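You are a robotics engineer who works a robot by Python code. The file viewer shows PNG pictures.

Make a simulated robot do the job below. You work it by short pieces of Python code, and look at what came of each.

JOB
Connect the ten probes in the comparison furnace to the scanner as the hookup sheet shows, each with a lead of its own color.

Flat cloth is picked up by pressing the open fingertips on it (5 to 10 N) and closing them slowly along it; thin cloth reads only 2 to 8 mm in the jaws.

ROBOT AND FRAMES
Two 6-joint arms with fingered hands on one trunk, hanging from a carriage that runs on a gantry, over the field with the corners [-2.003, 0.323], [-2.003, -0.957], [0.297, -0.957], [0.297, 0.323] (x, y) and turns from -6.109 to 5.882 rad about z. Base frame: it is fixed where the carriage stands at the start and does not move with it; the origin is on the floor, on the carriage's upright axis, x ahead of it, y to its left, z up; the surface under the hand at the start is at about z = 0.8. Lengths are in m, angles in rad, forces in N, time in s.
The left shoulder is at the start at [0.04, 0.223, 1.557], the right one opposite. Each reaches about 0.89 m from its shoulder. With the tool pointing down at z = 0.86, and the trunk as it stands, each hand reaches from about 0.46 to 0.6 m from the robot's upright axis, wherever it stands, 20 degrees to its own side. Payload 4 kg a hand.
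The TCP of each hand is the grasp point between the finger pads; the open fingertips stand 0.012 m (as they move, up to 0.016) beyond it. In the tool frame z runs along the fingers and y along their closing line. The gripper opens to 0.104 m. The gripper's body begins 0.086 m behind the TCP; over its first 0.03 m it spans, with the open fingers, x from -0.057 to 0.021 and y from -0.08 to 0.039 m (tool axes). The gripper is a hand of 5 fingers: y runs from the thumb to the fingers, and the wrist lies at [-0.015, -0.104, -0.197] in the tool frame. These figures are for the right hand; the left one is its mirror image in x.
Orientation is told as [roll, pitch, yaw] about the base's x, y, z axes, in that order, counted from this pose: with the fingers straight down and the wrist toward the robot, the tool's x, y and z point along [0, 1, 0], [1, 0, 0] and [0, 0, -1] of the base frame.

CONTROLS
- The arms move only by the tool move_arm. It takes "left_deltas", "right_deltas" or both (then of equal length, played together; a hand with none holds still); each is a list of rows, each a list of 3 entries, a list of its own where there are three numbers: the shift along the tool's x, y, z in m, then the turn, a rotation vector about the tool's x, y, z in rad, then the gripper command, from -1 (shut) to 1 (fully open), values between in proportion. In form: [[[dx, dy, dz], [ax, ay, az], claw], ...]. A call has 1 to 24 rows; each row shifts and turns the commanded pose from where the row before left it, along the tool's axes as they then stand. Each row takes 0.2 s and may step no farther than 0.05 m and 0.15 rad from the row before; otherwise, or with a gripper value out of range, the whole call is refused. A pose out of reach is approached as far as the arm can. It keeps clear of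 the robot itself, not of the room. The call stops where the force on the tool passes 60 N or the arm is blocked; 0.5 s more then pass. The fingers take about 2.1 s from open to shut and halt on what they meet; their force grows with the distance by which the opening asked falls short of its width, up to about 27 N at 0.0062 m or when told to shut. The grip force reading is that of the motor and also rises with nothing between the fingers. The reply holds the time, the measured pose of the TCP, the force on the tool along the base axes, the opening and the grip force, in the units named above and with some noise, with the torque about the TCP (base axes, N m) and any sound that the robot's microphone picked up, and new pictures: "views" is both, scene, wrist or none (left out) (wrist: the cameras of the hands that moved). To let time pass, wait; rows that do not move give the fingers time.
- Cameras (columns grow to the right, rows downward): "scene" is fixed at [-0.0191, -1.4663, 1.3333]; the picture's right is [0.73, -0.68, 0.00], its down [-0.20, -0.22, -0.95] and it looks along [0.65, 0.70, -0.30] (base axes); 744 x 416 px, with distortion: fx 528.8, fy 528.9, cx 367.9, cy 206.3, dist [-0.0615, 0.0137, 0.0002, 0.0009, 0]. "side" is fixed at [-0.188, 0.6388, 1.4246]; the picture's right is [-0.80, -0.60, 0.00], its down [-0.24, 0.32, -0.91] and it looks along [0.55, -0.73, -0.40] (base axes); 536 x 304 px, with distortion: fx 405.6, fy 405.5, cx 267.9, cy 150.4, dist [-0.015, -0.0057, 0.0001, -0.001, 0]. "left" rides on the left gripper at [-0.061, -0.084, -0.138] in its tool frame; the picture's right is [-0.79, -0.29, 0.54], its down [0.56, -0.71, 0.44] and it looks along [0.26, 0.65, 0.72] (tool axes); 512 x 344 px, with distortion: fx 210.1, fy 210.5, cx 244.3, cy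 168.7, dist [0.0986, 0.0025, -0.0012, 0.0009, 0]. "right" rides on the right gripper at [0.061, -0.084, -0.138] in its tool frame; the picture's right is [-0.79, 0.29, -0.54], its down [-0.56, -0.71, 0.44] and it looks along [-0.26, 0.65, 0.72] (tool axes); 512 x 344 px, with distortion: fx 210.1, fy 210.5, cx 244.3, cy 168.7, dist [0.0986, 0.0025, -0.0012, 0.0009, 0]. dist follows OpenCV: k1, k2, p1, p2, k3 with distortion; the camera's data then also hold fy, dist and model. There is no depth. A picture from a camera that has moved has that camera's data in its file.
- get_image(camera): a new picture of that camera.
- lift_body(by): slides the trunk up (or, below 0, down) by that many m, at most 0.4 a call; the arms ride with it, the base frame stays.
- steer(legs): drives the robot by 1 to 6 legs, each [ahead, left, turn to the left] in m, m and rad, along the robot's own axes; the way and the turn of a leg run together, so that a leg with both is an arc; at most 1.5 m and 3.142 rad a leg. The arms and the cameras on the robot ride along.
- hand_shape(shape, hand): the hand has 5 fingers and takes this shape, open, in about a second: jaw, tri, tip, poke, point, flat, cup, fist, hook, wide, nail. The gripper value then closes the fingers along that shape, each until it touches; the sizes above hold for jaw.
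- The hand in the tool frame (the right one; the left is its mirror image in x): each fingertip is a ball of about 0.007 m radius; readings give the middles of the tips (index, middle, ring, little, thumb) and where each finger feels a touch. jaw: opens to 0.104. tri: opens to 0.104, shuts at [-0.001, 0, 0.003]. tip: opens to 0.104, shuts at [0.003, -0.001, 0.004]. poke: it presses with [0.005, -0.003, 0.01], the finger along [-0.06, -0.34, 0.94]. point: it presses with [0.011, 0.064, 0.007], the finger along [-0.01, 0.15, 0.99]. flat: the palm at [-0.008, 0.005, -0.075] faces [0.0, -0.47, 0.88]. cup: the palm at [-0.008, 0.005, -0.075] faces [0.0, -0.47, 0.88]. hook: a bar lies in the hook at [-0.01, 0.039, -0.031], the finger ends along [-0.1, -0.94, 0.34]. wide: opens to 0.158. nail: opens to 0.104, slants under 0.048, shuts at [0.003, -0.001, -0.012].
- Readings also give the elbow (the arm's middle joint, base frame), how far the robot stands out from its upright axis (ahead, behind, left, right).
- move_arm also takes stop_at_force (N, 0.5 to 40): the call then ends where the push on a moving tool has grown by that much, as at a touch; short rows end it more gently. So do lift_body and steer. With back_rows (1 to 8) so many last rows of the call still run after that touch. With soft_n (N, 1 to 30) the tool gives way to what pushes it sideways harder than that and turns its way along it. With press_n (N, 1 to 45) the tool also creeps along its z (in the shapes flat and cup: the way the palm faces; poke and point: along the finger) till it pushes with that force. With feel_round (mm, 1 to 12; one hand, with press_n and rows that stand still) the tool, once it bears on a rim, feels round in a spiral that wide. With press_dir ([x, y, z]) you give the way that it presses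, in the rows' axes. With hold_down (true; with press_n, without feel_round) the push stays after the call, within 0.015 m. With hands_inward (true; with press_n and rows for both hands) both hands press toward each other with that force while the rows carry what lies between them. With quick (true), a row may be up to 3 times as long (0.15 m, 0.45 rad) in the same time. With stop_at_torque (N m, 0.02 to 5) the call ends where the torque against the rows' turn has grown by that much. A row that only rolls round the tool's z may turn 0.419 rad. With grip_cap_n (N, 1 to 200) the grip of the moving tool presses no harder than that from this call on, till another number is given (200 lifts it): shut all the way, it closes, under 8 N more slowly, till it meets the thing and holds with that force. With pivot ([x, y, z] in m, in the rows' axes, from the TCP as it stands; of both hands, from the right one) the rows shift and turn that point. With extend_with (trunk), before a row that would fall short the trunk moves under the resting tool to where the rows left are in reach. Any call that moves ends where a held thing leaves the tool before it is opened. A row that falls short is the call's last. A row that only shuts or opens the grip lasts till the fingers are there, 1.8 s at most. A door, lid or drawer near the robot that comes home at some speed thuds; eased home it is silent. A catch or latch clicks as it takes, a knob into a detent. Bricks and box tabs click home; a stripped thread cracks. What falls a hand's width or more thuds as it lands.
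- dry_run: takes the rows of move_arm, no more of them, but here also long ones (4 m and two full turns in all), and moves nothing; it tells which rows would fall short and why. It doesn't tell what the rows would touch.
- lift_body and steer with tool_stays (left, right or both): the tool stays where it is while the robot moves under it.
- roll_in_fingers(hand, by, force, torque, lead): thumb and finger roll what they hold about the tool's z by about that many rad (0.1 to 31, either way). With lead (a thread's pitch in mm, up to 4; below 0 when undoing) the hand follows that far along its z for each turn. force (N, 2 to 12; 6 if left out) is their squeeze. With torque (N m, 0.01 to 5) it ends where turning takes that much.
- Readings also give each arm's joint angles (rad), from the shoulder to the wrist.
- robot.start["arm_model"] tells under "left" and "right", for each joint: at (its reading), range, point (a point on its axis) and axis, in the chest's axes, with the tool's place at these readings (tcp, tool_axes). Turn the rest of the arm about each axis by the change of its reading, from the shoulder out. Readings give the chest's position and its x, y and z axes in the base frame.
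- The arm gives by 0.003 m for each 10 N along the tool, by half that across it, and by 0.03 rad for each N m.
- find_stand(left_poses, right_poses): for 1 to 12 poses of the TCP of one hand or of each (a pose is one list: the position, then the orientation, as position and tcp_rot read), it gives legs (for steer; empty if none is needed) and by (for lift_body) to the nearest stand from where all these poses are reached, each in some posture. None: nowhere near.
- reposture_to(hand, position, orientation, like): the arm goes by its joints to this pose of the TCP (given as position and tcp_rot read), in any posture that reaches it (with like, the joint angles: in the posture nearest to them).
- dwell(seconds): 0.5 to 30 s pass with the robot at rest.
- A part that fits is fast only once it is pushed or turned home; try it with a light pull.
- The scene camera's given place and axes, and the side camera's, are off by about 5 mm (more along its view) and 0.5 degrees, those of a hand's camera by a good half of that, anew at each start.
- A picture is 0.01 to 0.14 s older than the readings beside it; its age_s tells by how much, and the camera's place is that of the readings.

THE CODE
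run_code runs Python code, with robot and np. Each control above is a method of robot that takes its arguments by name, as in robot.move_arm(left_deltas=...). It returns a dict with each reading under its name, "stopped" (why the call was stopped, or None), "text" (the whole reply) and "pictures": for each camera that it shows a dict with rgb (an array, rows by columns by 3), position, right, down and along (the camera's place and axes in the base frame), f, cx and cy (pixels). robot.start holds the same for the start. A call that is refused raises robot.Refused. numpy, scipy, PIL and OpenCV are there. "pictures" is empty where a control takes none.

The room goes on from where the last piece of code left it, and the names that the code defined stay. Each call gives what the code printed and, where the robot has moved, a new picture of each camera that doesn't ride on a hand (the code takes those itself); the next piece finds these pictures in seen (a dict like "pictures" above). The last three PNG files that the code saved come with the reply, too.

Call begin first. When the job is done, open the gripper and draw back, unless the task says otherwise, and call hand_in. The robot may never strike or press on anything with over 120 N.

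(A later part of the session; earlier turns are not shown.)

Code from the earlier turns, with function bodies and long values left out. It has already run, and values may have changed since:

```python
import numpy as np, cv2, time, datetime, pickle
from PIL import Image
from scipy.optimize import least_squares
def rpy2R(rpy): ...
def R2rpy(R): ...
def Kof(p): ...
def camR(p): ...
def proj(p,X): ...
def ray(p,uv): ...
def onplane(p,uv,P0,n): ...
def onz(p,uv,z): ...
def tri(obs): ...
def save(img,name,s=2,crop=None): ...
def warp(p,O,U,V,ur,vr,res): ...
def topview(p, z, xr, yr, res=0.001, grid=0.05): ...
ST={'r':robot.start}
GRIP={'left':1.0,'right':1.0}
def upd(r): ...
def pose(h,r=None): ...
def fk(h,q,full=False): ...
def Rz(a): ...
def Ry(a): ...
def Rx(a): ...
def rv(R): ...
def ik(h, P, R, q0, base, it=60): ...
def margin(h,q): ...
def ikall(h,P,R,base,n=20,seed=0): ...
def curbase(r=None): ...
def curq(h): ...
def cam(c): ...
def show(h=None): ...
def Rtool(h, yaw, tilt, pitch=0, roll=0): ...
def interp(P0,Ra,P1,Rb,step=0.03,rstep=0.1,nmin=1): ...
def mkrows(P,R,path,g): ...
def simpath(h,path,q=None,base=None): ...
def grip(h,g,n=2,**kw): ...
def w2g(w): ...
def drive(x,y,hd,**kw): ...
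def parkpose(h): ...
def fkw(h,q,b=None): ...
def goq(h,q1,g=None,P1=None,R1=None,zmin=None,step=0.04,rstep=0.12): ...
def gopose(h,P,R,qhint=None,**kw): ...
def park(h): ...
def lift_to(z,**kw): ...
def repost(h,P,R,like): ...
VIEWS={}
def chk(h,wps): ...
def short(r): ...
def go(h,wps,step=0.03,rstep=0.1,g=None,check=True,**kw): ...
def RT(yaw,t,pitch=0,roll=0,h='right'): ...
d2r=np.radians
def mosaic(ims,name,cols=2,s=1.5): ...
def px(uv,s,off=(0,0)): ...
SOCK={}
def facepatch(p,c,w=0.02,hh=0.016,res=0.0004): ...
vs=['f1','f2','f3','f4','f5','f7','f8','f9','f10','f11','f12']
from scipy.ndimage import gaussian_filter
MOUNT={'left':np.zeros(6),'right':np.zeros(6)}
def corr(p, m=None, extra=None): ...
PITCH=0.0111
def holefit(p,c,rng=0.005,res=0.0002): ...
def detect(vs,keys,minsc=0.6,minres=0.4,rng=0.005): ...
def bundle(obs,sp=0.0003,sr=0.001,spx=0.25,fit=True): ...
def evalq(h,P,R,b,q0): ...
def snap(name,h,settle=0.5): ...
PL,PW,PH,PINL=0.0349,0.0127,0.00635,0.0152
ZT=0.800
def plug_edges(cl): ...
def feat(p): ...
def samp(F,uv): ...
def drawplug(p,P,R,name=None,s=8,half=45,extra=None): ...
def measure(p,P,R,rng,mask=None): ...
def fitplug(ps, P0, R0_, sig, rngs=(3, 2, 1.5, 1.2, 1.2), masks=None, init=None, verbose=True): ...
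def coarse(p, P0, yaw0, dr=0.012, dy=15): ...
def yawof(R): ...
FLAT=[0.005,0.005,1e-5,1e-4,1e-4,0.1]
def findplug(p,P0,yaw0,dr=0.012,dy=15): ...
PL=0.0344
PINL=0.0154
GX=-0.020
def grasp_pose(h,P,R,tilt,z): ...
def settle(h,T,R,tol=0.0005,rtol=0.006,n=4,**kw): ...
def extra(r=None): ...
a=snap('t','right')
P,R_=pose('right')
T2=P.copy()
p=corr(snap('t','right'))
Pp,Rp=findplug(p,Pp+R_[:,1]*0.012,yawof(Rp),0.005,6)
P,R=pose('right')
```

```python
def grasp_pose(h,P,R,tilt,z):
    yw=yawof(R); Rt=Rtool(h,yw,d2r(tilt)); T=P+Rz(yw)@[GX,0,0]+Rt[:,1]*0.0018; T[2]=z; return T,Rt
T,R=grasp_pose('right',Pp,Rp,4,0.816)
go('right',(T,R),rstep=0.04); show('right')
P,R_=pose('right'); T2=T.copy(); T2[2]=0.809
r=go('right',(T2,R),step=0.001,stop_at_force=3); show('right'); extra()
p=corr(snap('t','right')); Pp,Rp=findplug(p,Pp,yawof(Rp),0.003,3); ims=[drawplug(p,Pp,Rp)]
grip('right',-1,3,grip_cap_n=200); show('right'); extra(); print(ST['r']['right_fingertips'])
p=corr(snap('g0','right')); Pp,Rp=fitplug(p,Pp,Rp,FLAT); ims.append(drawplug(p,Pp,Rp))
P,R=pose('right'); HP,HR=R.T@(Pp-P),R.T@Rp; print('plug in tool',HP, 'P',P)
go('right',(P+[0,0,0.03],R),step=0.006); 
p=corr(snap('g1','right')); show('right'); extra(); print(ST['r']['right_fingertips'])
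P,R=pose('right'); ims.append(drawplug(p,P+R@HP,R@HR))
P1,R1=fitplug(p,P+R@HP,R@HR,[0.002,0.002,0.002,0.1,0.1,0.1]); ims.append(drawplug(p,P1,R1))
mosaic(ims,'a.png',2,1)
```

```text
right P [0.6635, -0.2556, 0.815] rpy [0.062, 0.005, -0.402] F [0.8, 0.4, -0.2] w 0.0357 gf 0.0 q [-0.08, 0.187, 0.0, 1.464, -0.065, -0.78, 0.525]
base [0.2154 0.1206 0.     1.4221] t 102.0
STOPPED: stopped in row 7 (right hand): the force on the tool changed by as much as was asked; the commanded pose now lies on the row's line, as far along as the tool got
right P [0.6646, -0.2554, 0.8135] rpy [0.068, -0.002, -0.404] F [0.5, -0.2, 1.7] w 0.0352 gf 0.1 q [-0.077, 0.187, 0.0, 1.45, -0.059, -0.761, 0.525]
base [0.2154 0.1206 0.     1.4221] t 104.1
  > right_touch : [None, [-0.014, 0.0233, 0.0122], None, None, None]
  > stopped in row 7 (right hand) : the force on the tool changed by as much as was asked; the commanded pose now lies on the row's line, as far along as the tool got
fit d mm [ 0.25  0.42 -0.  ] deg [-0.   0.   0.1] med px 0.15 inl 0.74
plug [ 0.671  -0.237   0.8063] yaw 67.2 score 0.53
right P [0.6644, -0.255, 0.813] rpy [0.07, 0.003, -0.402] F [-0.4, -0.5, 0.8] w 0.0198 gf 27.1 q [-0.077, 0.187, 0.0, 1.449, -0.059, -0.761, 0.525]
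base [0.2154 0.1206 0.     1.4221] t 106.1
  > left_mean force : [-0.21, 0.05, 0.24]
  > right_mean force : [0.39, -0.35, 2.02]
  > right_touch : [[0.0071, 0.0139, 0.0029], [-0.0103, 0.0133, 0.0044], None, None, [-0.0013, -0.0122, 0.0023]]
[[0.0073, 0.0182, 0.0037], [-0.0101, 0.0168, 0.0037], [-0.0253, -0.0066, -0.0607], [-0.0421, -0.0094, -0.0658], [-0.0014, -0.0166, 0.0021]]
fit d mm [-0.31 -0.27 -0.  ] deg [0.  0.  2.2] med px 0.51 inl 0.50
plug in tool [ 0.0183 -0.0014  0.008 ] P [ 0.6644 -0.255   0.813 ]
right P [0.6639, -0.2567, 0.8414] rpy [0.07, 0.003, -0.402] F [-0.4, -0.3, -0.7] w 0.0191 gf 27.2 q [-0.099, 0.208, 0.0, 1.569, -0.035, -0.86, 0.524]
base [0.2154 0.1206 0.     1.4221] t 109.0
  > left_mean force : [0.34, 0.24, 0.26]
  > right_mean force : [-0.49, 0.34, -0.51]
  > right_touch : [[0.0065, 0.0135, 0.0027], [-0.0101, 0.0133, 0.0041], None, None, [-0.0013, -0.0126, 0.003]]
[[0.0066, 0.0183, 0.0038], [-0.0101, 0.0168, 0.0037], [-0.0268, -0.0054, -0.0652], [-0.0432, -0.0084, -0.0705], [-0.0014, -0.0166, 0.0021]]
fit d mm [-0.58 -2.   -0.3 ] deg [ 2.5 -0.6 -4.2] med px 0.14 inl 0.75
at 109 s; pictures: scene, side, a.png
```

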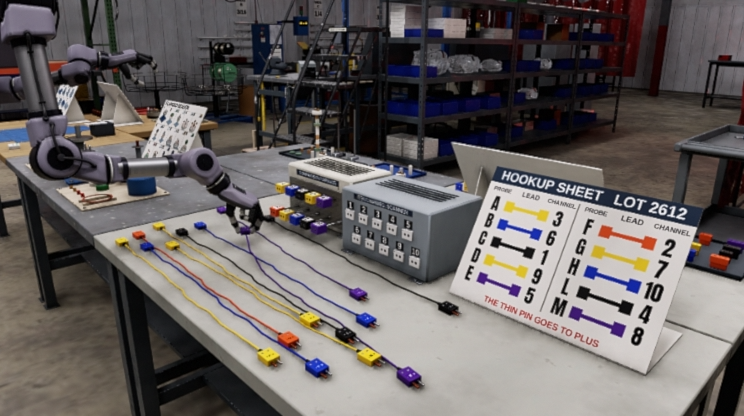

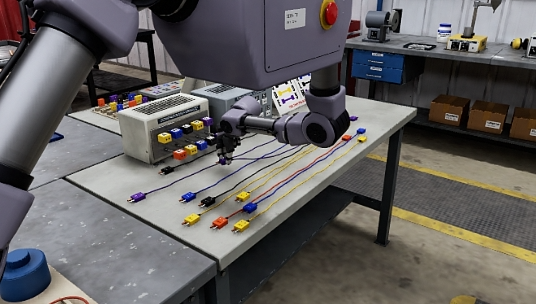

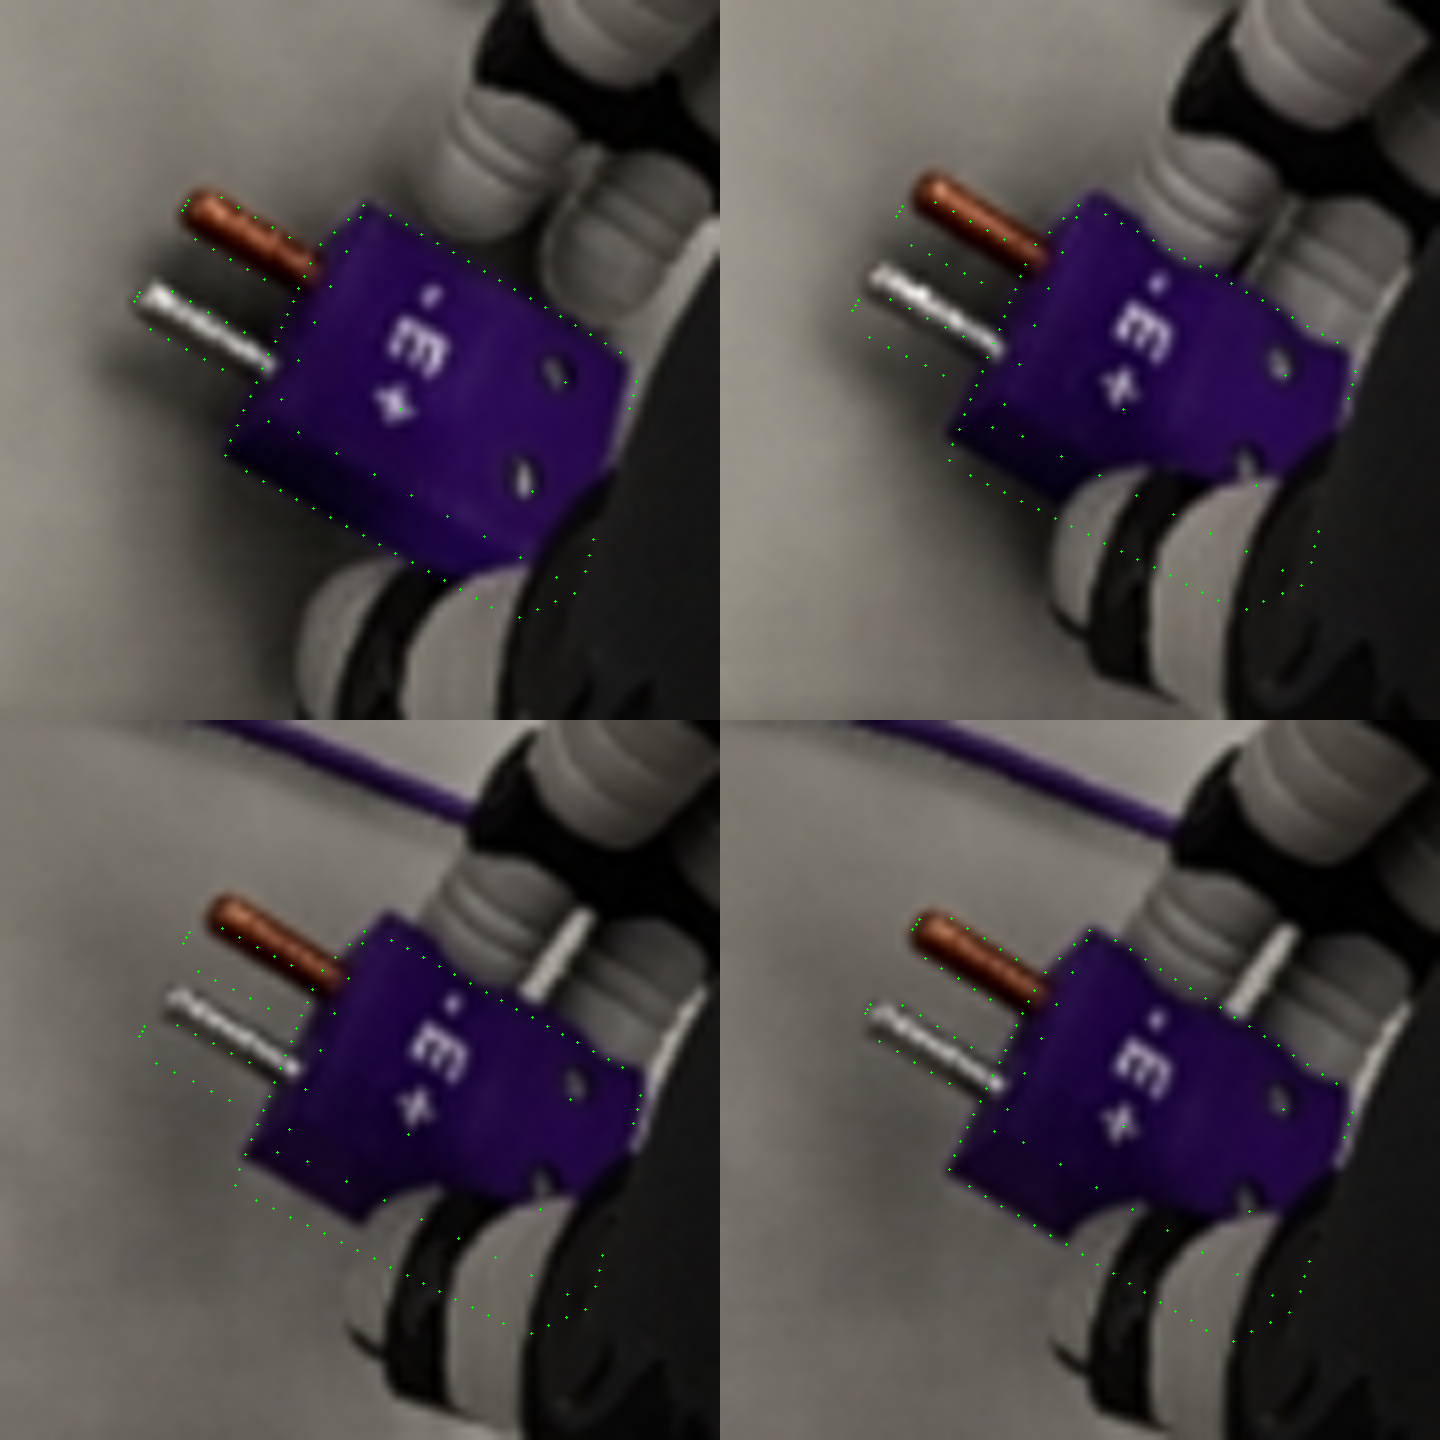

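```python
lib8=r'''
_pe=plug_edges
INHAND={'side':0}
def plug_edges(cl):
    P,T,K=_pe(cl)
    if INHAND['side']:
        s=np.sign(cl[1]); body=(K==0)|(K==3)
        near=body&(P[:,1]*s>0.004)&(P[:,0]<-0.0105); far=body&(P[:,1]*s<-0.012)&(P[:,0]<-0.0045); rear=body&(P[:,0]<-PL+1e-4)
        k=~(near|far|rear); P,T,K=P[k],T[k],K[k]
    return P,T,K
HELD={}
def inhand(h,p,sig=(0.002,0.002,0.0007,0.035,0.035,0.08),search=True):
    # prior: HELD[h]['prior'] (tool frame). returns the plug's pose in the world as this picture's readings have it
    P,R=p['tcp']; HP,HR=HELD[h]['prior']; INHAND['side']=1
    try:
        P0,R0_=P+R@HP,R@HR; init=np.zeros(6)
        if search:
            best=-1
            for dx in np.arange(-.002,.0021,.001):
              for dy in np.arange(-.004,.0041,.001):
                for da in np.arange(-6,7,2):
                    x=np.array([dx,dy,0,0,0,np.radians(da)]); cb=np.array([-0.018,0,0]); Rr=R0_@Rz(x[5]); Pp=P0+R0_@(cb+x[:3])-Rr@cb
                    if best<0: X,T,K=plug_edges(Rr.T@(p['position']-Pp)); X=X[K<2];T=T[K<2]
                    W=Pp+X@Rr.T; uv=proj(p,W); t=proj(p,W+0.0005*T@Rr.T)-uv; n=np.stack([-t[:,1],t[:,0]],1); n/=np.linalg.norm(n,axis=1)[:,None]
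                    D=samp(feat(p),uv+n)-samp(feat(p),uv-n); sc=np.sqrt(np.sqrt((D**2).sum(1))).mean()
                    if sc>best: best=sc; init=x
        P1,R1=fitplug(p,P0,R0_,sig,rngs=(2,1.5,1.2,1.2,1.2),init=init)
        im=drawplug(p,P1,R1)
    finally: INHAND['side']=0
    HELD[h]['est']=(R.T@(P1-P),R.T@R1); print('tips in tool mm',np.round((HELD[h]['est'][0]+HELD[h]['est'][1]@[PINL,0,0])*1000,2))
    return P1,R1,im
def plugpose(h):
    P,R=pose(h); HP,HR=HELD[h]['est']; return P+R@HP,R@HR
def tcp_for(h,Pp,Rp):
    HP,HR=HELD[h]['est']; R=Rp@HR.T; return np.array(Pp)-R@HP,R
def extra(r=None):
    r=r or ST['r']; base=set(robot.start.keys())
    for k in r:
        if k not in base and 'joints allow' not in k and not k.startswith('stopped'): print('  >',k,':',r[k])
'''
open('lib8.py','w').write(lib8); exec(lib8)
p=corr(VIEWS['g0']); P,R=p['tcp']
HELD['right']={'prior':(R.T@(np.array([0.671,-0.237,ZT+PH])-P),R.T@Rz(d2r(67.2)))}
_,_,a=inhand('right',p); _,_,b=inhand('right',corr(VIEWS['g1']))
T,R=tcp_for('right',SOCK['M']+[-0.07,0,0.0],np.eye(3)); print(T,R2rpy(R))
go('right',[((0.67,-0.27,0.865),None),(T+[-0.01,0,0.015],R),(T,R)],step=0.015,rstep=0.08); show('right')
p=corr(snap('m0','right')); P1,R1,c=inhand('right',p); print(P1-SOCK['M'],np.degrees(rv(R1))); extra()
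mosaic([a,b,c],'a.png',3,0.7); save(p,'b.png',2.5)
```

```text
fit d mm [-0.1  -0.87  0.02] deg [-0.1  0.5 -2.5] med px 0.17 inl 0.81
tips in tool mm [33.85  1.35  9.3 ]
fit d mm [-0.76 -2.11  0.14] deg [ 0.2  0.2 -2.1] med px 0.13 inl 0.76
tips in tool mm [33.23  2.31  9.  ]
[ 0.7081 -0.3871  0.8522] [ 0.0743 -0.0006 -1.5386]
right P [0.7088, -0.3876, 0.8534] rpy [0.072, 0.0, -1.535] F [0.7, -0.2, 0.4] w 0.019 gf 27.1 q [0.307, 0.244, 0.0, 1.007, -0.431, -1.216, 1.625]
base [0.2154 0.1206 0.     1.4221] t 113.7
fit d mm [ 0.43 -0.51 -0.22] deg [ 0.3  0.7 -3. ] med px 0.15 inl 0.88
tips in tool mm [34.34  1.22  9.7 ]
[-0.0683  0.0008  0.0007] [ 0.1543  0.5876 -0.6726]
  > left_mean force : [-0.02, 0.0, -0.11]
  > right_mean force : [0.27, 0.09, -0.27]
  > right_touch : [[0.0069, 0.0146, 0.0035], [-0.0102, 0.0132, 0.0033], None, None, [-0.0005, -0.0117, 0.0029]]
at 114 s; pictures: scene, side, a.png, b.png
```

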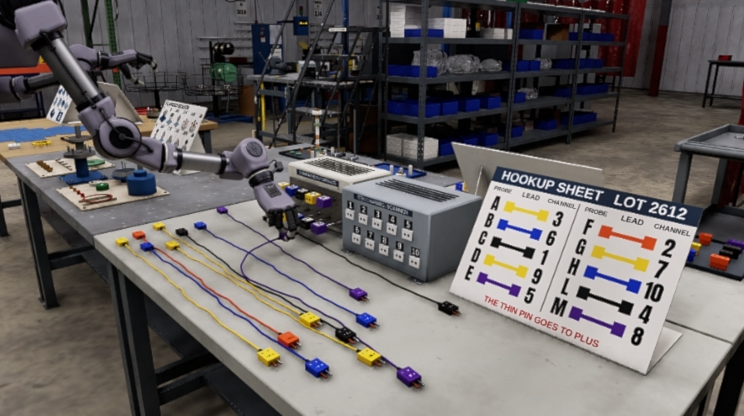

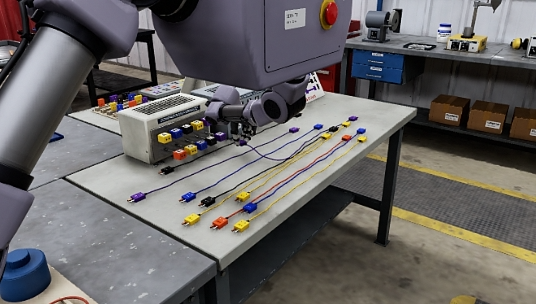

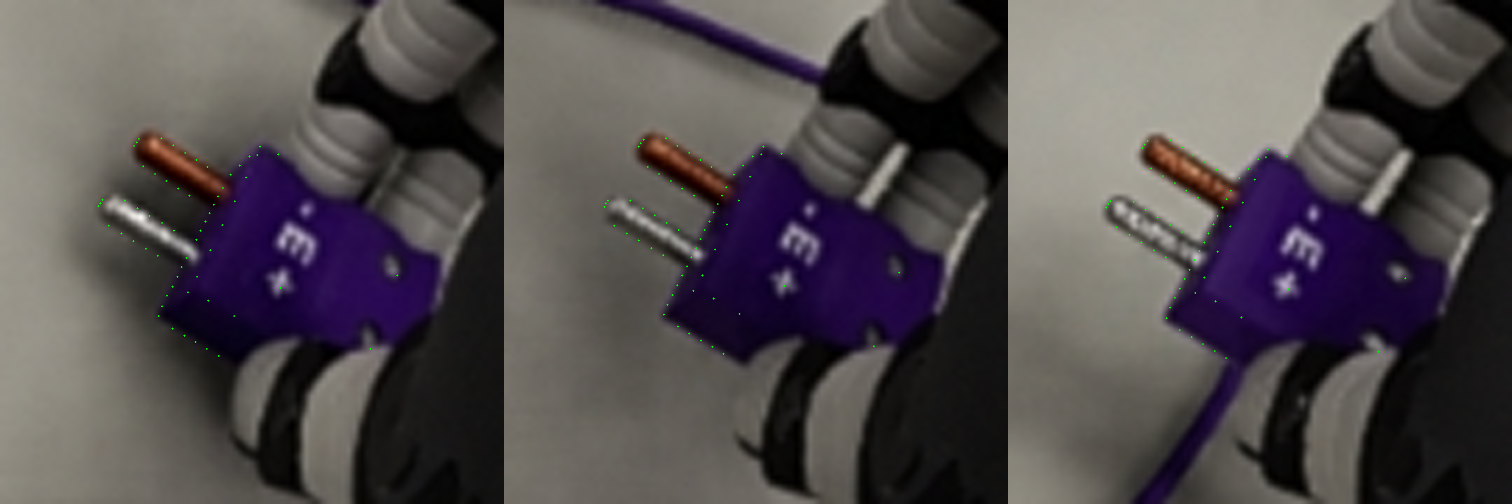

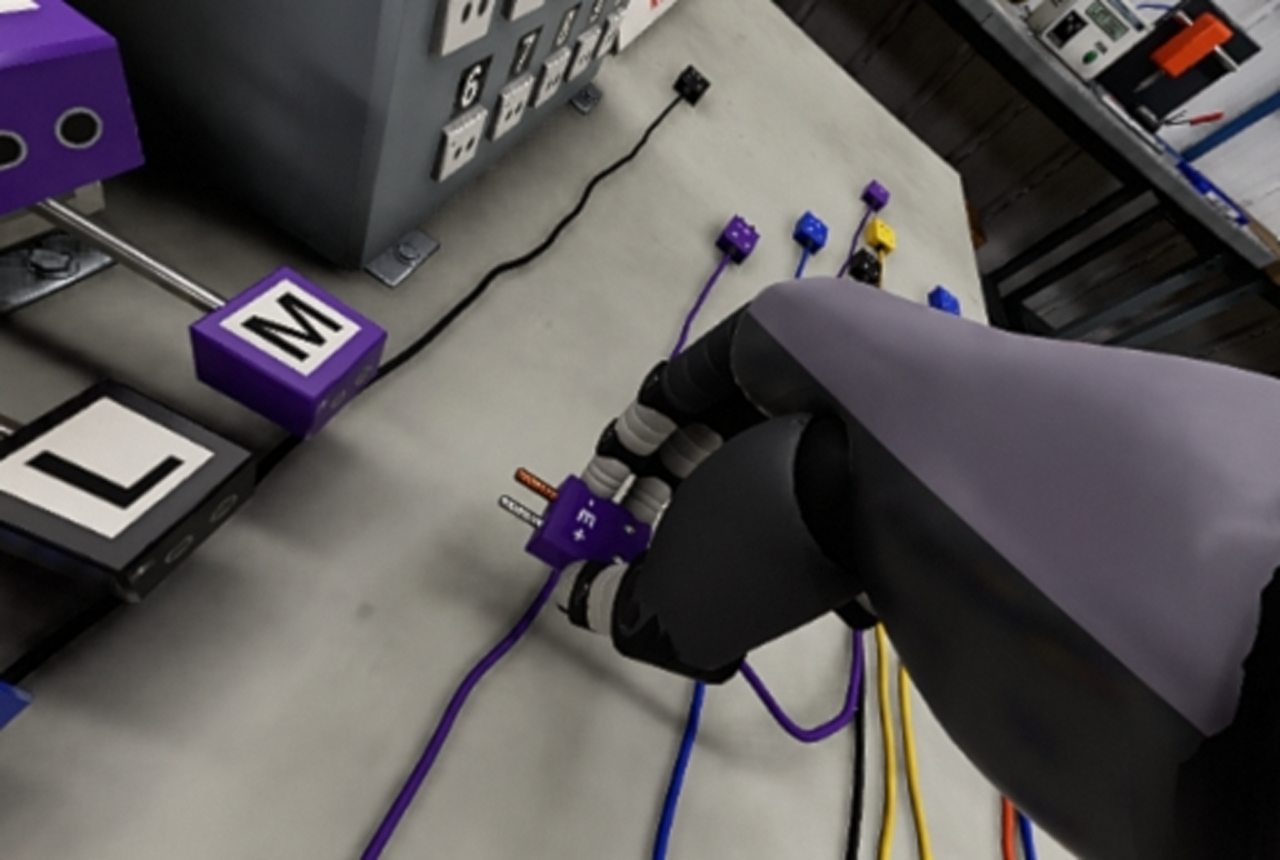

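```python
for v in ['f1','f2','f9','p1','p2','p3','p4','g0','g1','m0']:
    p=VIEWS[v]; P,R=p['tcp']; print(v,np.round(R.T@(p['position']-P)*1000,1),np.round(rv(R.T@camR(p).T),4),p['age_s'])
def rel(h,d,w=(0,0,0),n=1,still=0,**kw):
    P,R=pose(h); row=[(R.T@np.array(d,float)/n).tolist(),(R.T@np.array(w,float)/n).tolist(),float(GRIP[h])]
    r=upd(robot.move_arm(**{h+'_deltas':[row]*n+[[[0,0,0],[0,0,0],float(GRIP[h])]]*still},**kw))
    if short(r): raise Exception(str(short(r)))
    return r
P0,R0_=pose('right'); c=np.zeros(3)
for d in [(0,0,0),(0,0,0),(0,.0005,0),(0,.0005,0),(0,.0005,0),(0,.0005,0),(0,-.0005,0),(0,-.0005,0),(0,-.001,0),(0,0,-.0005),(0,0,-.0005),(0,0,-.0005),(0,0,.0005),(0,0,.001),(0.005,0,0),(0.005,0,0),(0.005,0,0)]:
    rel('right',d,still=2); c+=d; P,R=pose('right'); print(np.round(c*1000,1),np.round((P-P0-c)*1000,1),np.round(rv(R@R0_.T),3),ST['r']['right_joint angles'],curbase()[3])
```

```text
f1 [  61.2  -83.3 -137.2] [-0.611   0.8267  2.4574] 0.043
f2 [  61.2  -85.1 -137.4] [-0.6112  0.8259  2.457 ] 0.04
f9 [  62.2  -85.7 -137.3] [-0.6102  0.8291  2.4594] 0.045
p1 [  62.1  -85.  -138.4] [-0.6126  0.8302  2.4575] 0.016
p2 [  62.4  -85.2 -139.1] [-0.6131  0.827   2.4596] 0.043
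p3 [  60.7  -85.4 -137.7] [-0.61    0.8261  2.4579] 0.039
p4 [  61.2  -83.  -136.9] [-0.6106  0.8283  2.457 ] 0.034
g0 [  61.4  -84.2 -136.6] [-0.6135  0.8287  2.457 ] 0.033
g1 [  60.8  -84.2 -138.4] [-0.6102  0.8296  2.4576] 0.021
m0 [  61.2  -84.7 -136.2] [-0.6097  0.8278  2.4566] 0.025
[0. 0. 0.] [ 0.   0.  -0.1] [0. 0. 0.] [0.307, 0.246, 0.0, 1.007, -0.431, -1.216, 1.625] 1.4221
[0. 0. 0.] [ 0.   0.  -0.1] [0. 0. 0.] [0.307, 0.244, 0.0, 1.007, -0.431, -1.216, 1.625] 1.4221
[0.  0.5 0. ] [ 0.  -0.5 -0.1] [0. 0. 0.] [0.307, 0.244, 0.0, 1.007, -0.431, -1.216, 1.625] 1.4221
[0. 1. 0.] [-0.1  1.9 -0.8] [0. 0. 0.] [0.305, 0.243, 0.0, 1.009, -0.433, -1.218, 1.627] 1.4221
[0.  1.5 0. ] [ 0.4  0.3 -1.2] [0. 0. 0.] [0.304, 0.243, 0.0, 1.014, -0.433, -1.222, 1.625] 1.4221
[0. 2. 0.] [ 1.2  1.  -0.4] [-0.002 -0.     0.   ] [0.305, 0.241, 0.0, 1.011, -0.435, -1.22, 1.627] 1.4221
[0.  1.5 0. ] [0.1 0.8 0.6] [0. 0. 0.] [0.304, 0.243, 0.0, 1.012, -0.433, -1.22, 1.625] 1.4221
[0. 1. 0.] [ 1.5  1.3 -0.6] [0. 0. 0.] [0.307, 0.243, 0.0, 1.007, -0.433, -1.218, 1.625] 1.4221
[0. 0. 0.] [0.2 0.8 0.1] [0. 0. 0.] [0.305, 0.244, 0.0, 1.009, -0.431, -1.218, 1.625] 1.4221
[ 0.   0.  -0.5] [0.2 0.8 0.6] [0. 0. 0.] [0.305, 0.244, 0.0, 1.009, -0.431, -1.218, 1.625] 1.4221
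[ 0.  0. -1.] [0.2 0.9 1.1] [0. 0. 0.] [0.305, 0.244, 0.0, 1.009, -0.431, -1.218, 1.625] 1.4221
[ 0.   0.  -1.5] [ 0.4  0.5 -1.4] [ 0.    -0.001  0.001] [0.311, 0.244, 0.0, 0.998, -0.431, -1.211, 1.627] 1.4221
[ 0.  0. -1.] [ 0.2  0.5 -2.1] [-0.     0.     0.001] [0.309, 0.244, 0.0, 0.998, -0.431, -1.211, 1.627] 1.4221
[0. 0. 0.] [-0.1  0.3 -0.6] [-0.     0.     0.001] [0.305, 0.244, 0.0, 1.009, -0.431, -1.216, 1.625] 1.4221
[5. 0. 0.] [ 1.   1.7 -0.8] [-0.     0.     0.001] [0.326, 0.241, 0.0, 0.977, -0.438, -1.208, 1.628] 1.4221
[10.  0.  0.] [-0.9  1.6 -0.5] [-0.     0.     0.001] [0.346, 0.239, 0.0, 0.949, -0.442, -1.197, 1.63] 1.4221
[15.  0.  0.] [ 0.1  0.6 -2.2] [-0.     0.     0.001] [0.367, 0.236, 0.0, 0.92, -0.449, -1.187, 1.634] 1.4221
at 126 s; pictures: scene, side
```

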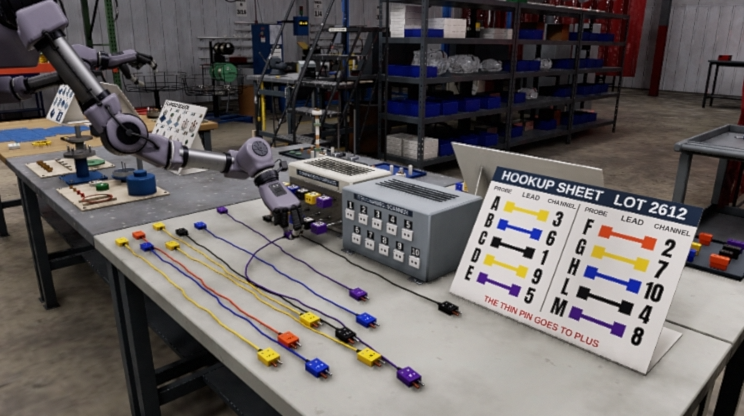

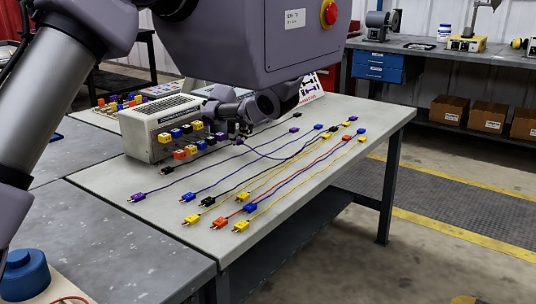

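```python
lib9=r'''
CAMT={'right':np.array([0.0613,-0.0845,-0.1377]),'left':np.array([-0.0613,-0.0845,-0.1377])}
TPL={}
def mktpl(name,p,c,U,V,w,hh,res=0.0003):
    im=warp(p,c,U,V,(-w,w),(-hh,hh),res).astype(np.float32).mean(2)
    TPL[name]=dict(U=np.array(U,float),V=np.array(V,float),w=w,h=hh,res=res,im=im); SOCK[name]=np.array(c,float)
def resol(p,c,U,V):
    J=np.array([proj(p,c+0.001*U)[0]-proj(p,c)[0],proj(p,c+0.001*V)[0]-proj(p,c)[0]]).T
    return np.linalg.svd(J)[1]
def patchfit(p,name,rng=0.004):
    t=TPL[name]; c=SOCK[name]; U,V,w,hh,res=t['U'],t['V'],t['w'],t['h'],t['res']
    if (c-p['position'])@p['along']<0.03 or (p['position']-c)@np.cross(V,U)<0.01: return None
    uv=proj(p,[c+a*U+b*V for a in(-w,w) for b in(-hh,hh)])
    if uv.min()<1 or uv[:,0].max()>p['rgb'].shape[1]-2 or uv[:,1].max()>p['rgb'].shape[0]-2: return None
    n=int(round(rng/res)); rng=n*res
    big=warp(p,c,U,V,(-w-rng,w+rng),(-hh-rng,hh+rng),res).astype(np.float32).mean(2)
    sv=resol(p,c,U,V); tm=gaussian_filter(t['im'],0.4/np.sqrt(sv[0]*sv[1])*0.001/res)
    sc=cv2.matchTemplate(big,tm,cv2.TM_CCOEFF_NORMED); iy,ix=np.unravel_index(sc.argmax(),sc.shape)
    if iy in(0,sc.shape[0]-1) or ix in (0,sc.shape[1]-1): return None
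    fx=0.5*(sc[iy,ix-1]-sc[iy,ix+1])/(sc[iy,ix-1]-2*sc[iy,ix]+sc[iy,ix+1]); fy=0.5*(sc[iy-1,ix]-sc[iy+1,ix])/(sc[iy-1,ix]-2*sc[iy,ix]+sc[iy+1,ix])
    X=c+U*((ix+fx)*res-rng)+V*((iy+fy)*res-rng)
    return proj(p,X)[0],float(sc.max()),float(sv[1]),X-c
def detect1(p,keys,rng=0.004,minres=0.35):
    out=[]
    for k in keys:
        if k in TPL:
            f=patchfit(p,k,rng)
            if f and f[1]>0.85 and f[2]>minres: out.append((k,f[0],f[1]))
        else:
            if (SOCK[k]-p['position'])@p['along']<0.03 or p['position'][0]>SOCK[k][0]-0.015: continue
            f=holefit(p,SOCK[k],rng)
            if f and f[1]>0.72 and f[2]>minres: out.append((k,f[0],f[1]))
    return out
def detect(vs,keys,E=None,rng=0.004):
    return [(v,)+o for v in vs for o in detect1(corr(VIEWS[v],extra=None if E is None else E.get(v)),keys,rng)]
def avgcam(p):
    # the camera's place: mean of the two noisy readings
    q=dict(p); P,R=p['tcp']; q['position']=(np.array(p['position'])+P+R@CAMT[p['cam']])/2; return q
def locate(p,keys,sp=0.0006,sr=0.0015,rng=0.004):
    q=corr(avgcam(p)); ob=detect1(q,keys,rng); x=np.zeros(6)
    if ob:
        X=np.array([SOCK[o[0]] for o in ob]); uv=np.array([o[1] for o in ob]); q['cam']=None
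        f=lambda x: np.r_[((proj(corr(q,x),X)-uv)/0.15).ravel(),x[:3]/sp,x[3:]/sr]
        s=least_squares(f,x,x_scale=0.001,loss='soft_l1',f_scale=1.5); x=s.x
        print('locate',[o[0] for o in ob],'shift mm',np.round(camR(q).T@x[:3]*1000,1),'turn',np.round(x[3:],4),'res px',np.round(np.abs(s.fun[:2*len(ob)]).max()*0.15,2))
    else: print('locate: NO landmarks')
    q=corr(q,x); q['cam']=None
    R=p['tcp'][1]; q['tcp']=(q['position']-camR(q).T@MOUNT[p['cam']][:3]-R@CAMT[p['cam']],R); q['n']=len(ob)
    return q
'''
open('lib9.py','w').write(lib9); exec(lib9)
FV=vs+['p1','p2','p3','p4','m0','g0','g1']
for v in FV:
    if not v.startswith('f') : VIEWS[v]=avgcam(VIEWS[v])
E=bundle([o for o in detect(FV,'ABCDEFGHLM')],sp=0.0005,sr=0.0012,spx=0.12)
ims=[]
for v,k in [('f11','D'),('f2','D'),('f11','H'),('f2','H'),('f12','F'),('f1','F'),('m0','M'),('f3','M')]:
    p=corr(VIEWS[v],extra=E.get(v)); ims.append(warp(p,SOCK[k]+[0.015,0,0.012],[0,-1,0],[-1,0,0],(-.02,.02),(-.02,.02),0.0002))
mosaic(ims,'a.png',4,1.5)
```

```text
n 92 rms px 0.035636906182376624 max 0.10571848500472925
right [-0.0001 -0.0017  0.0012 -0.0017  0.0004 -0.0018] sd [0.0004 0.0005 0.0007 0.0012 0.0011 0.0018]
A [ 0.8368 -0.1639  0.9053] sd [0.0006 0.0005 0.0008] 3
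B [ 0.8366 -0.2138  0.9053] sd [0.0004 0.0004 0.0007] 6
C [ 0.8365 -0.2637  0.9053] sd [0.0004 0.0004 0.0007] 9
D [ 0.8365 -0.3137  0.9053] sd [0.0004 0.0004 0.0007] 14
E [ 0.8365 -0.3636  0.9053] sd [0.0004 0.0004 0.0007] 13
F [ 0.7966 -0.1888  0.8454] sd [0.0004 0.0004 0.0007] 9
G [ 0.7967 -0.2387  0.8454] sd [0.0004 0.0004 0.0007] 11
H [ 0.7966 -0.2886  0.8455] sd [0.0004 0.0003 0.0007] 11
L [ 0.7965 -0.3385  0.8456] sd [0.0004 0.0003 0.0006] 10
M [ 0.7965 -0.3884  0.8456] sd [0.0004 0.0004 0.0007] 6
view err rms [0.0004 0.0004 0.0004 0.0005 0.0006 0.0005]
at 126 s; pictures: a.png
```

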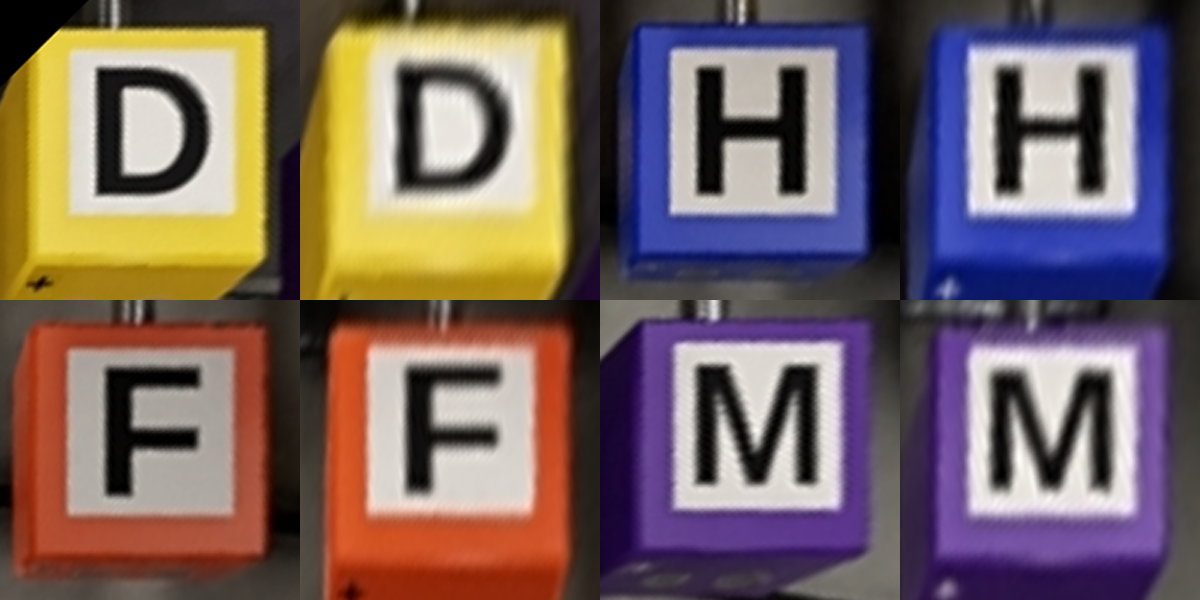

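```python
for k,v in dict(A='f7',B='f12',C='f12',D='f11',E='f11',F='f12',G='f12',H='f11',L='f11',M='m0').items():
    mktpl('t'+k,corr(VIEWS[v],extra=E.get(v)),SOCK[k]+[0.0175,0,0.0116],[0,-1,0],[-1,0,0],0.0125,0.0125)
FK=list('ABCDEFGHLM')+['t'+k for k in 'ABCDEFGHLM']
obsF=detect(FV,FK,E); E=bundle(obsF,sp=0.0005,sr=0.0012,spx=0.12)
for k in 'ABCDEFGHLM': print(k,(SOCK['t'+k]-SOCK[k])*1000)
def look(h,k,keys,name='t'):
    p=locate(snap(name,h),keys); P1,R1,im=inhand(h,p); tip=P1+R1@[PINL,0,0]-SOCK[k]
    print('tip-hole mm',np.round(tip*1000,2),'deg',np.round(np.degrees(rv(R1)),1),'F',ST['r'].get(h+'_mean force'))
    return p,P1,R1,tip,im
p,P1,R1,tip,im=look('right','M',FK)
Image.fromarray(im).save('a.png')
```

```text
<string>:54: RuntimeWarning: invalid value encountered in sqrt
n 169 rms px 0.03219392685481027 max 0.10230797853681395
right [-0.0001 -0.0015  0.0014 -0.0016  0.0001 -0.0024] sd [0.0003 0.0004 0.0006 0.001  0.001  0.0015]
A [ 0.8368 -0.1639  0.9049] sd [0.0005 0.0005 0.0007] 3
B [ 0.8366 -0.2138  0.905 ] sd [0.0004 0.0004 0.0006] 6
C [ 0.8366 -0.2638  0.905 ] sd [0.0004 0.0004 0.0006] 8
D [ 0.8366 -0.3137  0.905 ] sd [0.0004 0.0003 0.0006] 14
E [ 0.8366 -0.3637  0.905 ] sd [0.0004 0.0004 0.0006] 13
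F [ 0.7967 -0.1888  0.845 ] sd [0.0004 0.0004 0.0006] 9
G [ 0.7968 -0.2388  0.845 ] sd [0.0004 0.0003 0.0006] 11
H [ 0.7967 -0.2887  0.8451] sd [0.0004 0.0003 0.0006] 11
L [ 0.7966 -0.3386  0.8452] sd [0.0004 0.0003 0.0006] 11
M [ 0.7967 -0.3885  0.8452] sd [0.0004 0.0003 0.0006] 6
tA [ 0.8608 -0.1659  0.9133] sd [nan nan nan] 1
tB [ 0.8534 -0.2133  0.9174] sd [0.0005 0.0004 0.0006] 3
tC [ 0.8535 -0.2628  0.9174] sd [0.0004 0.0004 0.0006] 6
tD [ 0.8536 -0.3133  0.9174] sd [0.0004 0.0004 0.0006] 6
tE [ 0.8536 -0.3631  0.9173] sd [0.0004 0.0004 0.0006] 4
tF [ 0.814  -0.1887  0.8574] sd [0.0004 0.0004 0.0006] 8
tG [ 0.8141 -0.2384  0.8574] sd [0.0004 0.0004 0.0006] 11
tH [ 0.8139 -0.2883  0.8575] sd [0.0004 0.0003 0.0006] 14
tL [ 0.8138 -0.3382  0.8575] sd [0.0004 0.0003 0.0006] 13
tM [ 0.8131 -0.3874  0.8575] sd [0.0004 0.0003 0.0006] 11
view err rms [0.0005 0.0004 0.0004 0.0007 0.0005 0.0005]
A [23.9635 -2.0256  8.3802]
B [16.8261  0.5111 12.3941]
C [16.8252  0.9774 12.3621]
D [16.9813  0.4193 12.3744]
E [17.0118  0.6086 12.3102]
F [17.3532  0.0639 12.3905]
G [17.3661  0.3979 12.3903]
H [17.1542  0.3823 12.3679]
L [17.1398  0.4491 12.2832]
M [16.3897  1.0964 12.2627]
locate ['E', 'tL', 'tM'] shift mm [-0.2  0.3  0.7] turn [-0.0011 -0.0002  0.0009] res px 0.09
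fit d mm [-0.42 -1.16 -0.07] deg [ 0.2  0.4 -2.4] med px 0.13 inl 0.92
tips in tool mm [33.54  1.54  9.31]
tip-hole mm [-38.65   1.58   0.1 ] deg [ 0.   0.3 -0. ] F [0.26, 0.22, -0.59]
at 127 s; pictures: scene, side, a.png
```

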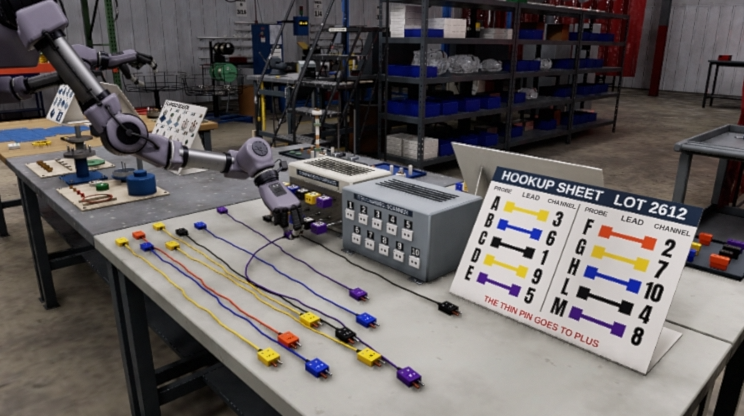

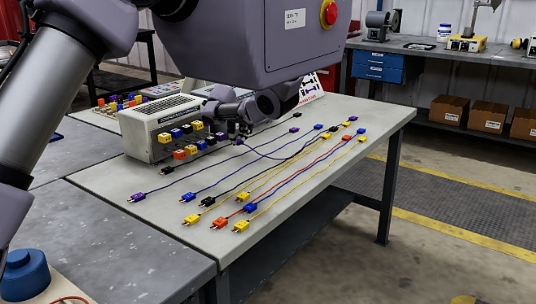

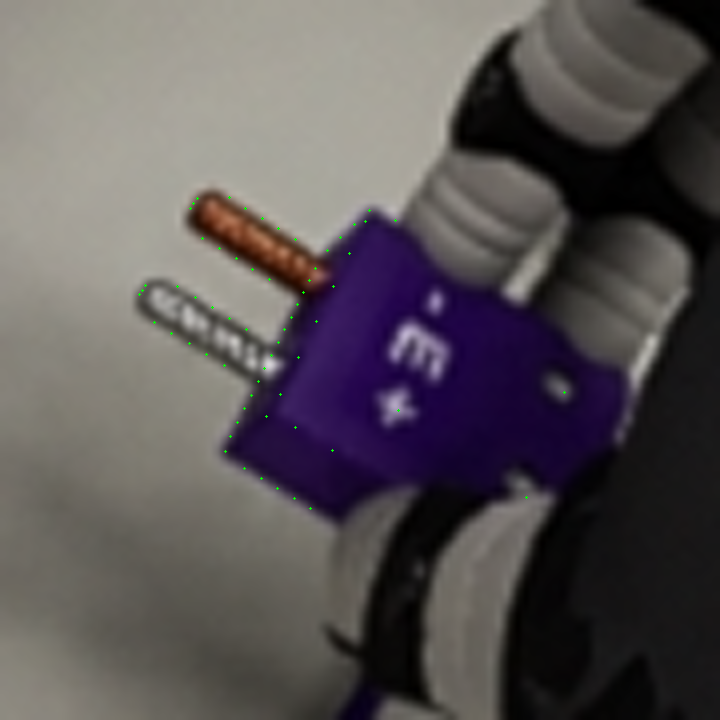

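```python
FK.remove('tA')
rel('right',np.array([-0.004,0,0])-tip,n=6,still=1)
p,P1,R1,tip,im=look('right','M',FK)
def holepts(k): return np.array([SOCK[k]+[0,s*PITCH/2+r*np.cos(a),r*np.sin(a)] for s,r in((1,.0024),(-1,.0028)) for a in np.arange(0,6.28,0.5)])
drawplug(p,P1,R1,'a.png',half=55,extra=holepts('M')); show('right')
```

```text
locate ['tE', 'tL', 'tM'] shift mm [0.  0.5 0.5] turn [-0.0002  0.0003  0.0001] res px 0.09
fit d mm [-0.3  -1.23 -0.03] deg [ 0.2  0.4 -2.2] med px 0.15 inl 0.92
tips in tool mm [33.67  1.53  9.3 ]
tip-hole mm [-3.95  0.49  1.46] deg [-0.   0.3  0.1] F [-0.16, 0.1, 0.02]
right P [0.7584, -0.3884, 0.8528] rpy [0.072, 0.0, -1.534] F [-0.2, 0.6, -0.9] w 0.0189 gf 26.8 q [0.517, 0.218, 0.0, 0.688, -0.497, -1.107, 1.663]
base [0.2154 0.1206 0.     1.4221] t 129.1
at 129 s; pictures: scene, side, a.png
```

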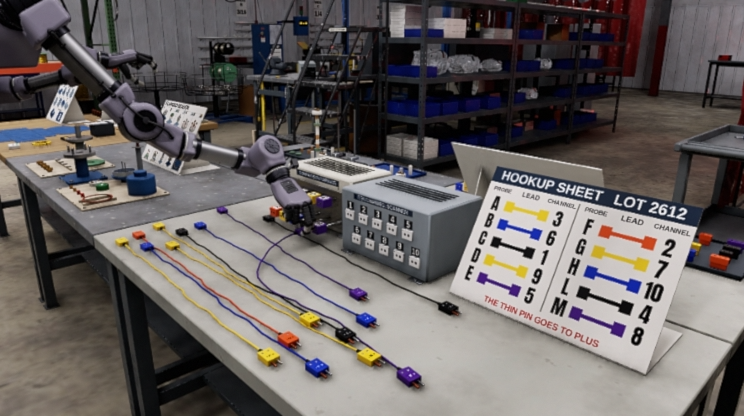

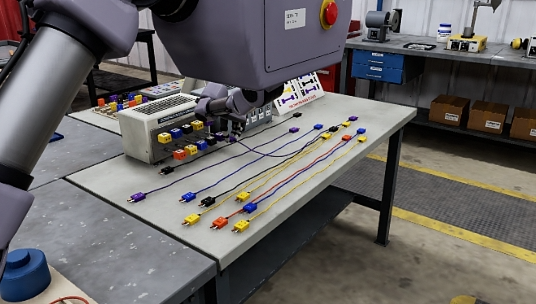

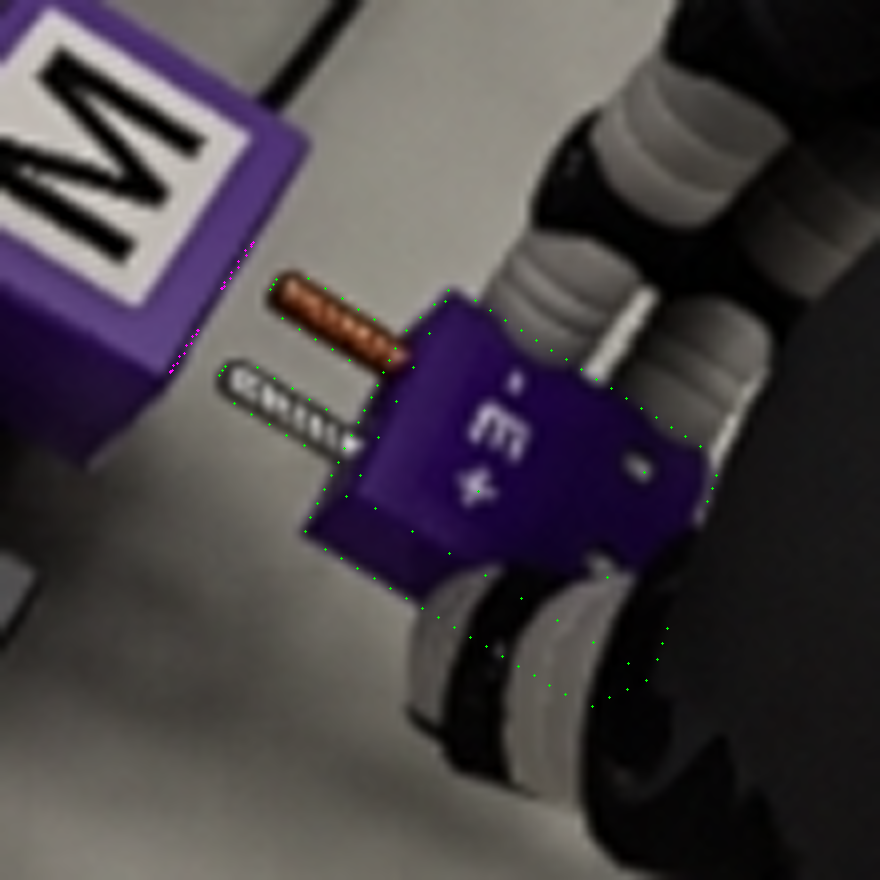

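```python
for i in range(3):
    rel('right',np.array([-0.003+0.0005*i,0,0])-tip,n=2,still=1)
    p,P1,R1,tip,im=look('right','M',FK)
    if np.hypot(tip[1],tip[2])<0.0004: break
r=rel('right',[0.010,0,0],n=10,stop_at_force=4); show('right'); extra()
p,P1,R1,tip,im=look('right','M',FK)
drawplug(p,P1,R1,'a.png',half=55,extra=holepts('M')); show('right')
```

```text
locate ['tE', 'tL', 'tM'] shift mm [-0.8  0.7 -0.1] turn [-0.0001  0.0006 -0.0008] res px 0.03
fit d mm [-0.65 -1.18 -0.02] deg [ 0.1  0.4 -2.3] med px 0.12 inl 0.90
tips in tool mm [33.32  1.51  9.23]
tip-hole mm [-3.36 -0.14  0.33] deg [-0.   0.2  0. ] F [0.48, 0.04, -0.21]
right P [0.7678, -0.3893, 0.8504] rpy [0.07, -0.002, -1.534] F [-3.1, 0.2, 0.2] w 0.0189 gf 27.4 q [0.579, 0.215, 0.0, 0.572, -0.524, -1.058, 1.688]
base [ 0.2153  0.1206 -0.002   1.4221] t 132.6
  > right_touch : [[0.0069, 0.013, 0.0028], [-0.0105, 0.0128, 0.0031], None, None, [-0.0005, -0.0131, 0.003]]
locate ['tE', 'tL', 'tM'] shift mm [-0.5  0.1  0.5] turn [-0.0003  0.0003  0.0002] res px 0.04
fit d mm [-1.31 -0.84 -0.04] deg [ 0.1  0.5 -1.8] med px 0.10 inl 0.92
tips in tool mm [32.66  0.89  9.26]
tip-hole mm [ 4.7  -0.58 -1.1 ] deg [-0.2  0.4  0.5] F [-3.5, -0.85, -0.37]
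right P [0.7678, -0.3892, 0.8504] rpy [0.07, -0.002, -1.534] F [-2.5, -1.1, 0.7] w 0.0189 gf 27.2 q [0.579, 0.215, 0.0, 0.572, -0.524, -1.058, 1.688]
base [0.2154 0.1206 0.     1.4221] t 133.1
at 133 s; pictures: scene, side, a.png
```

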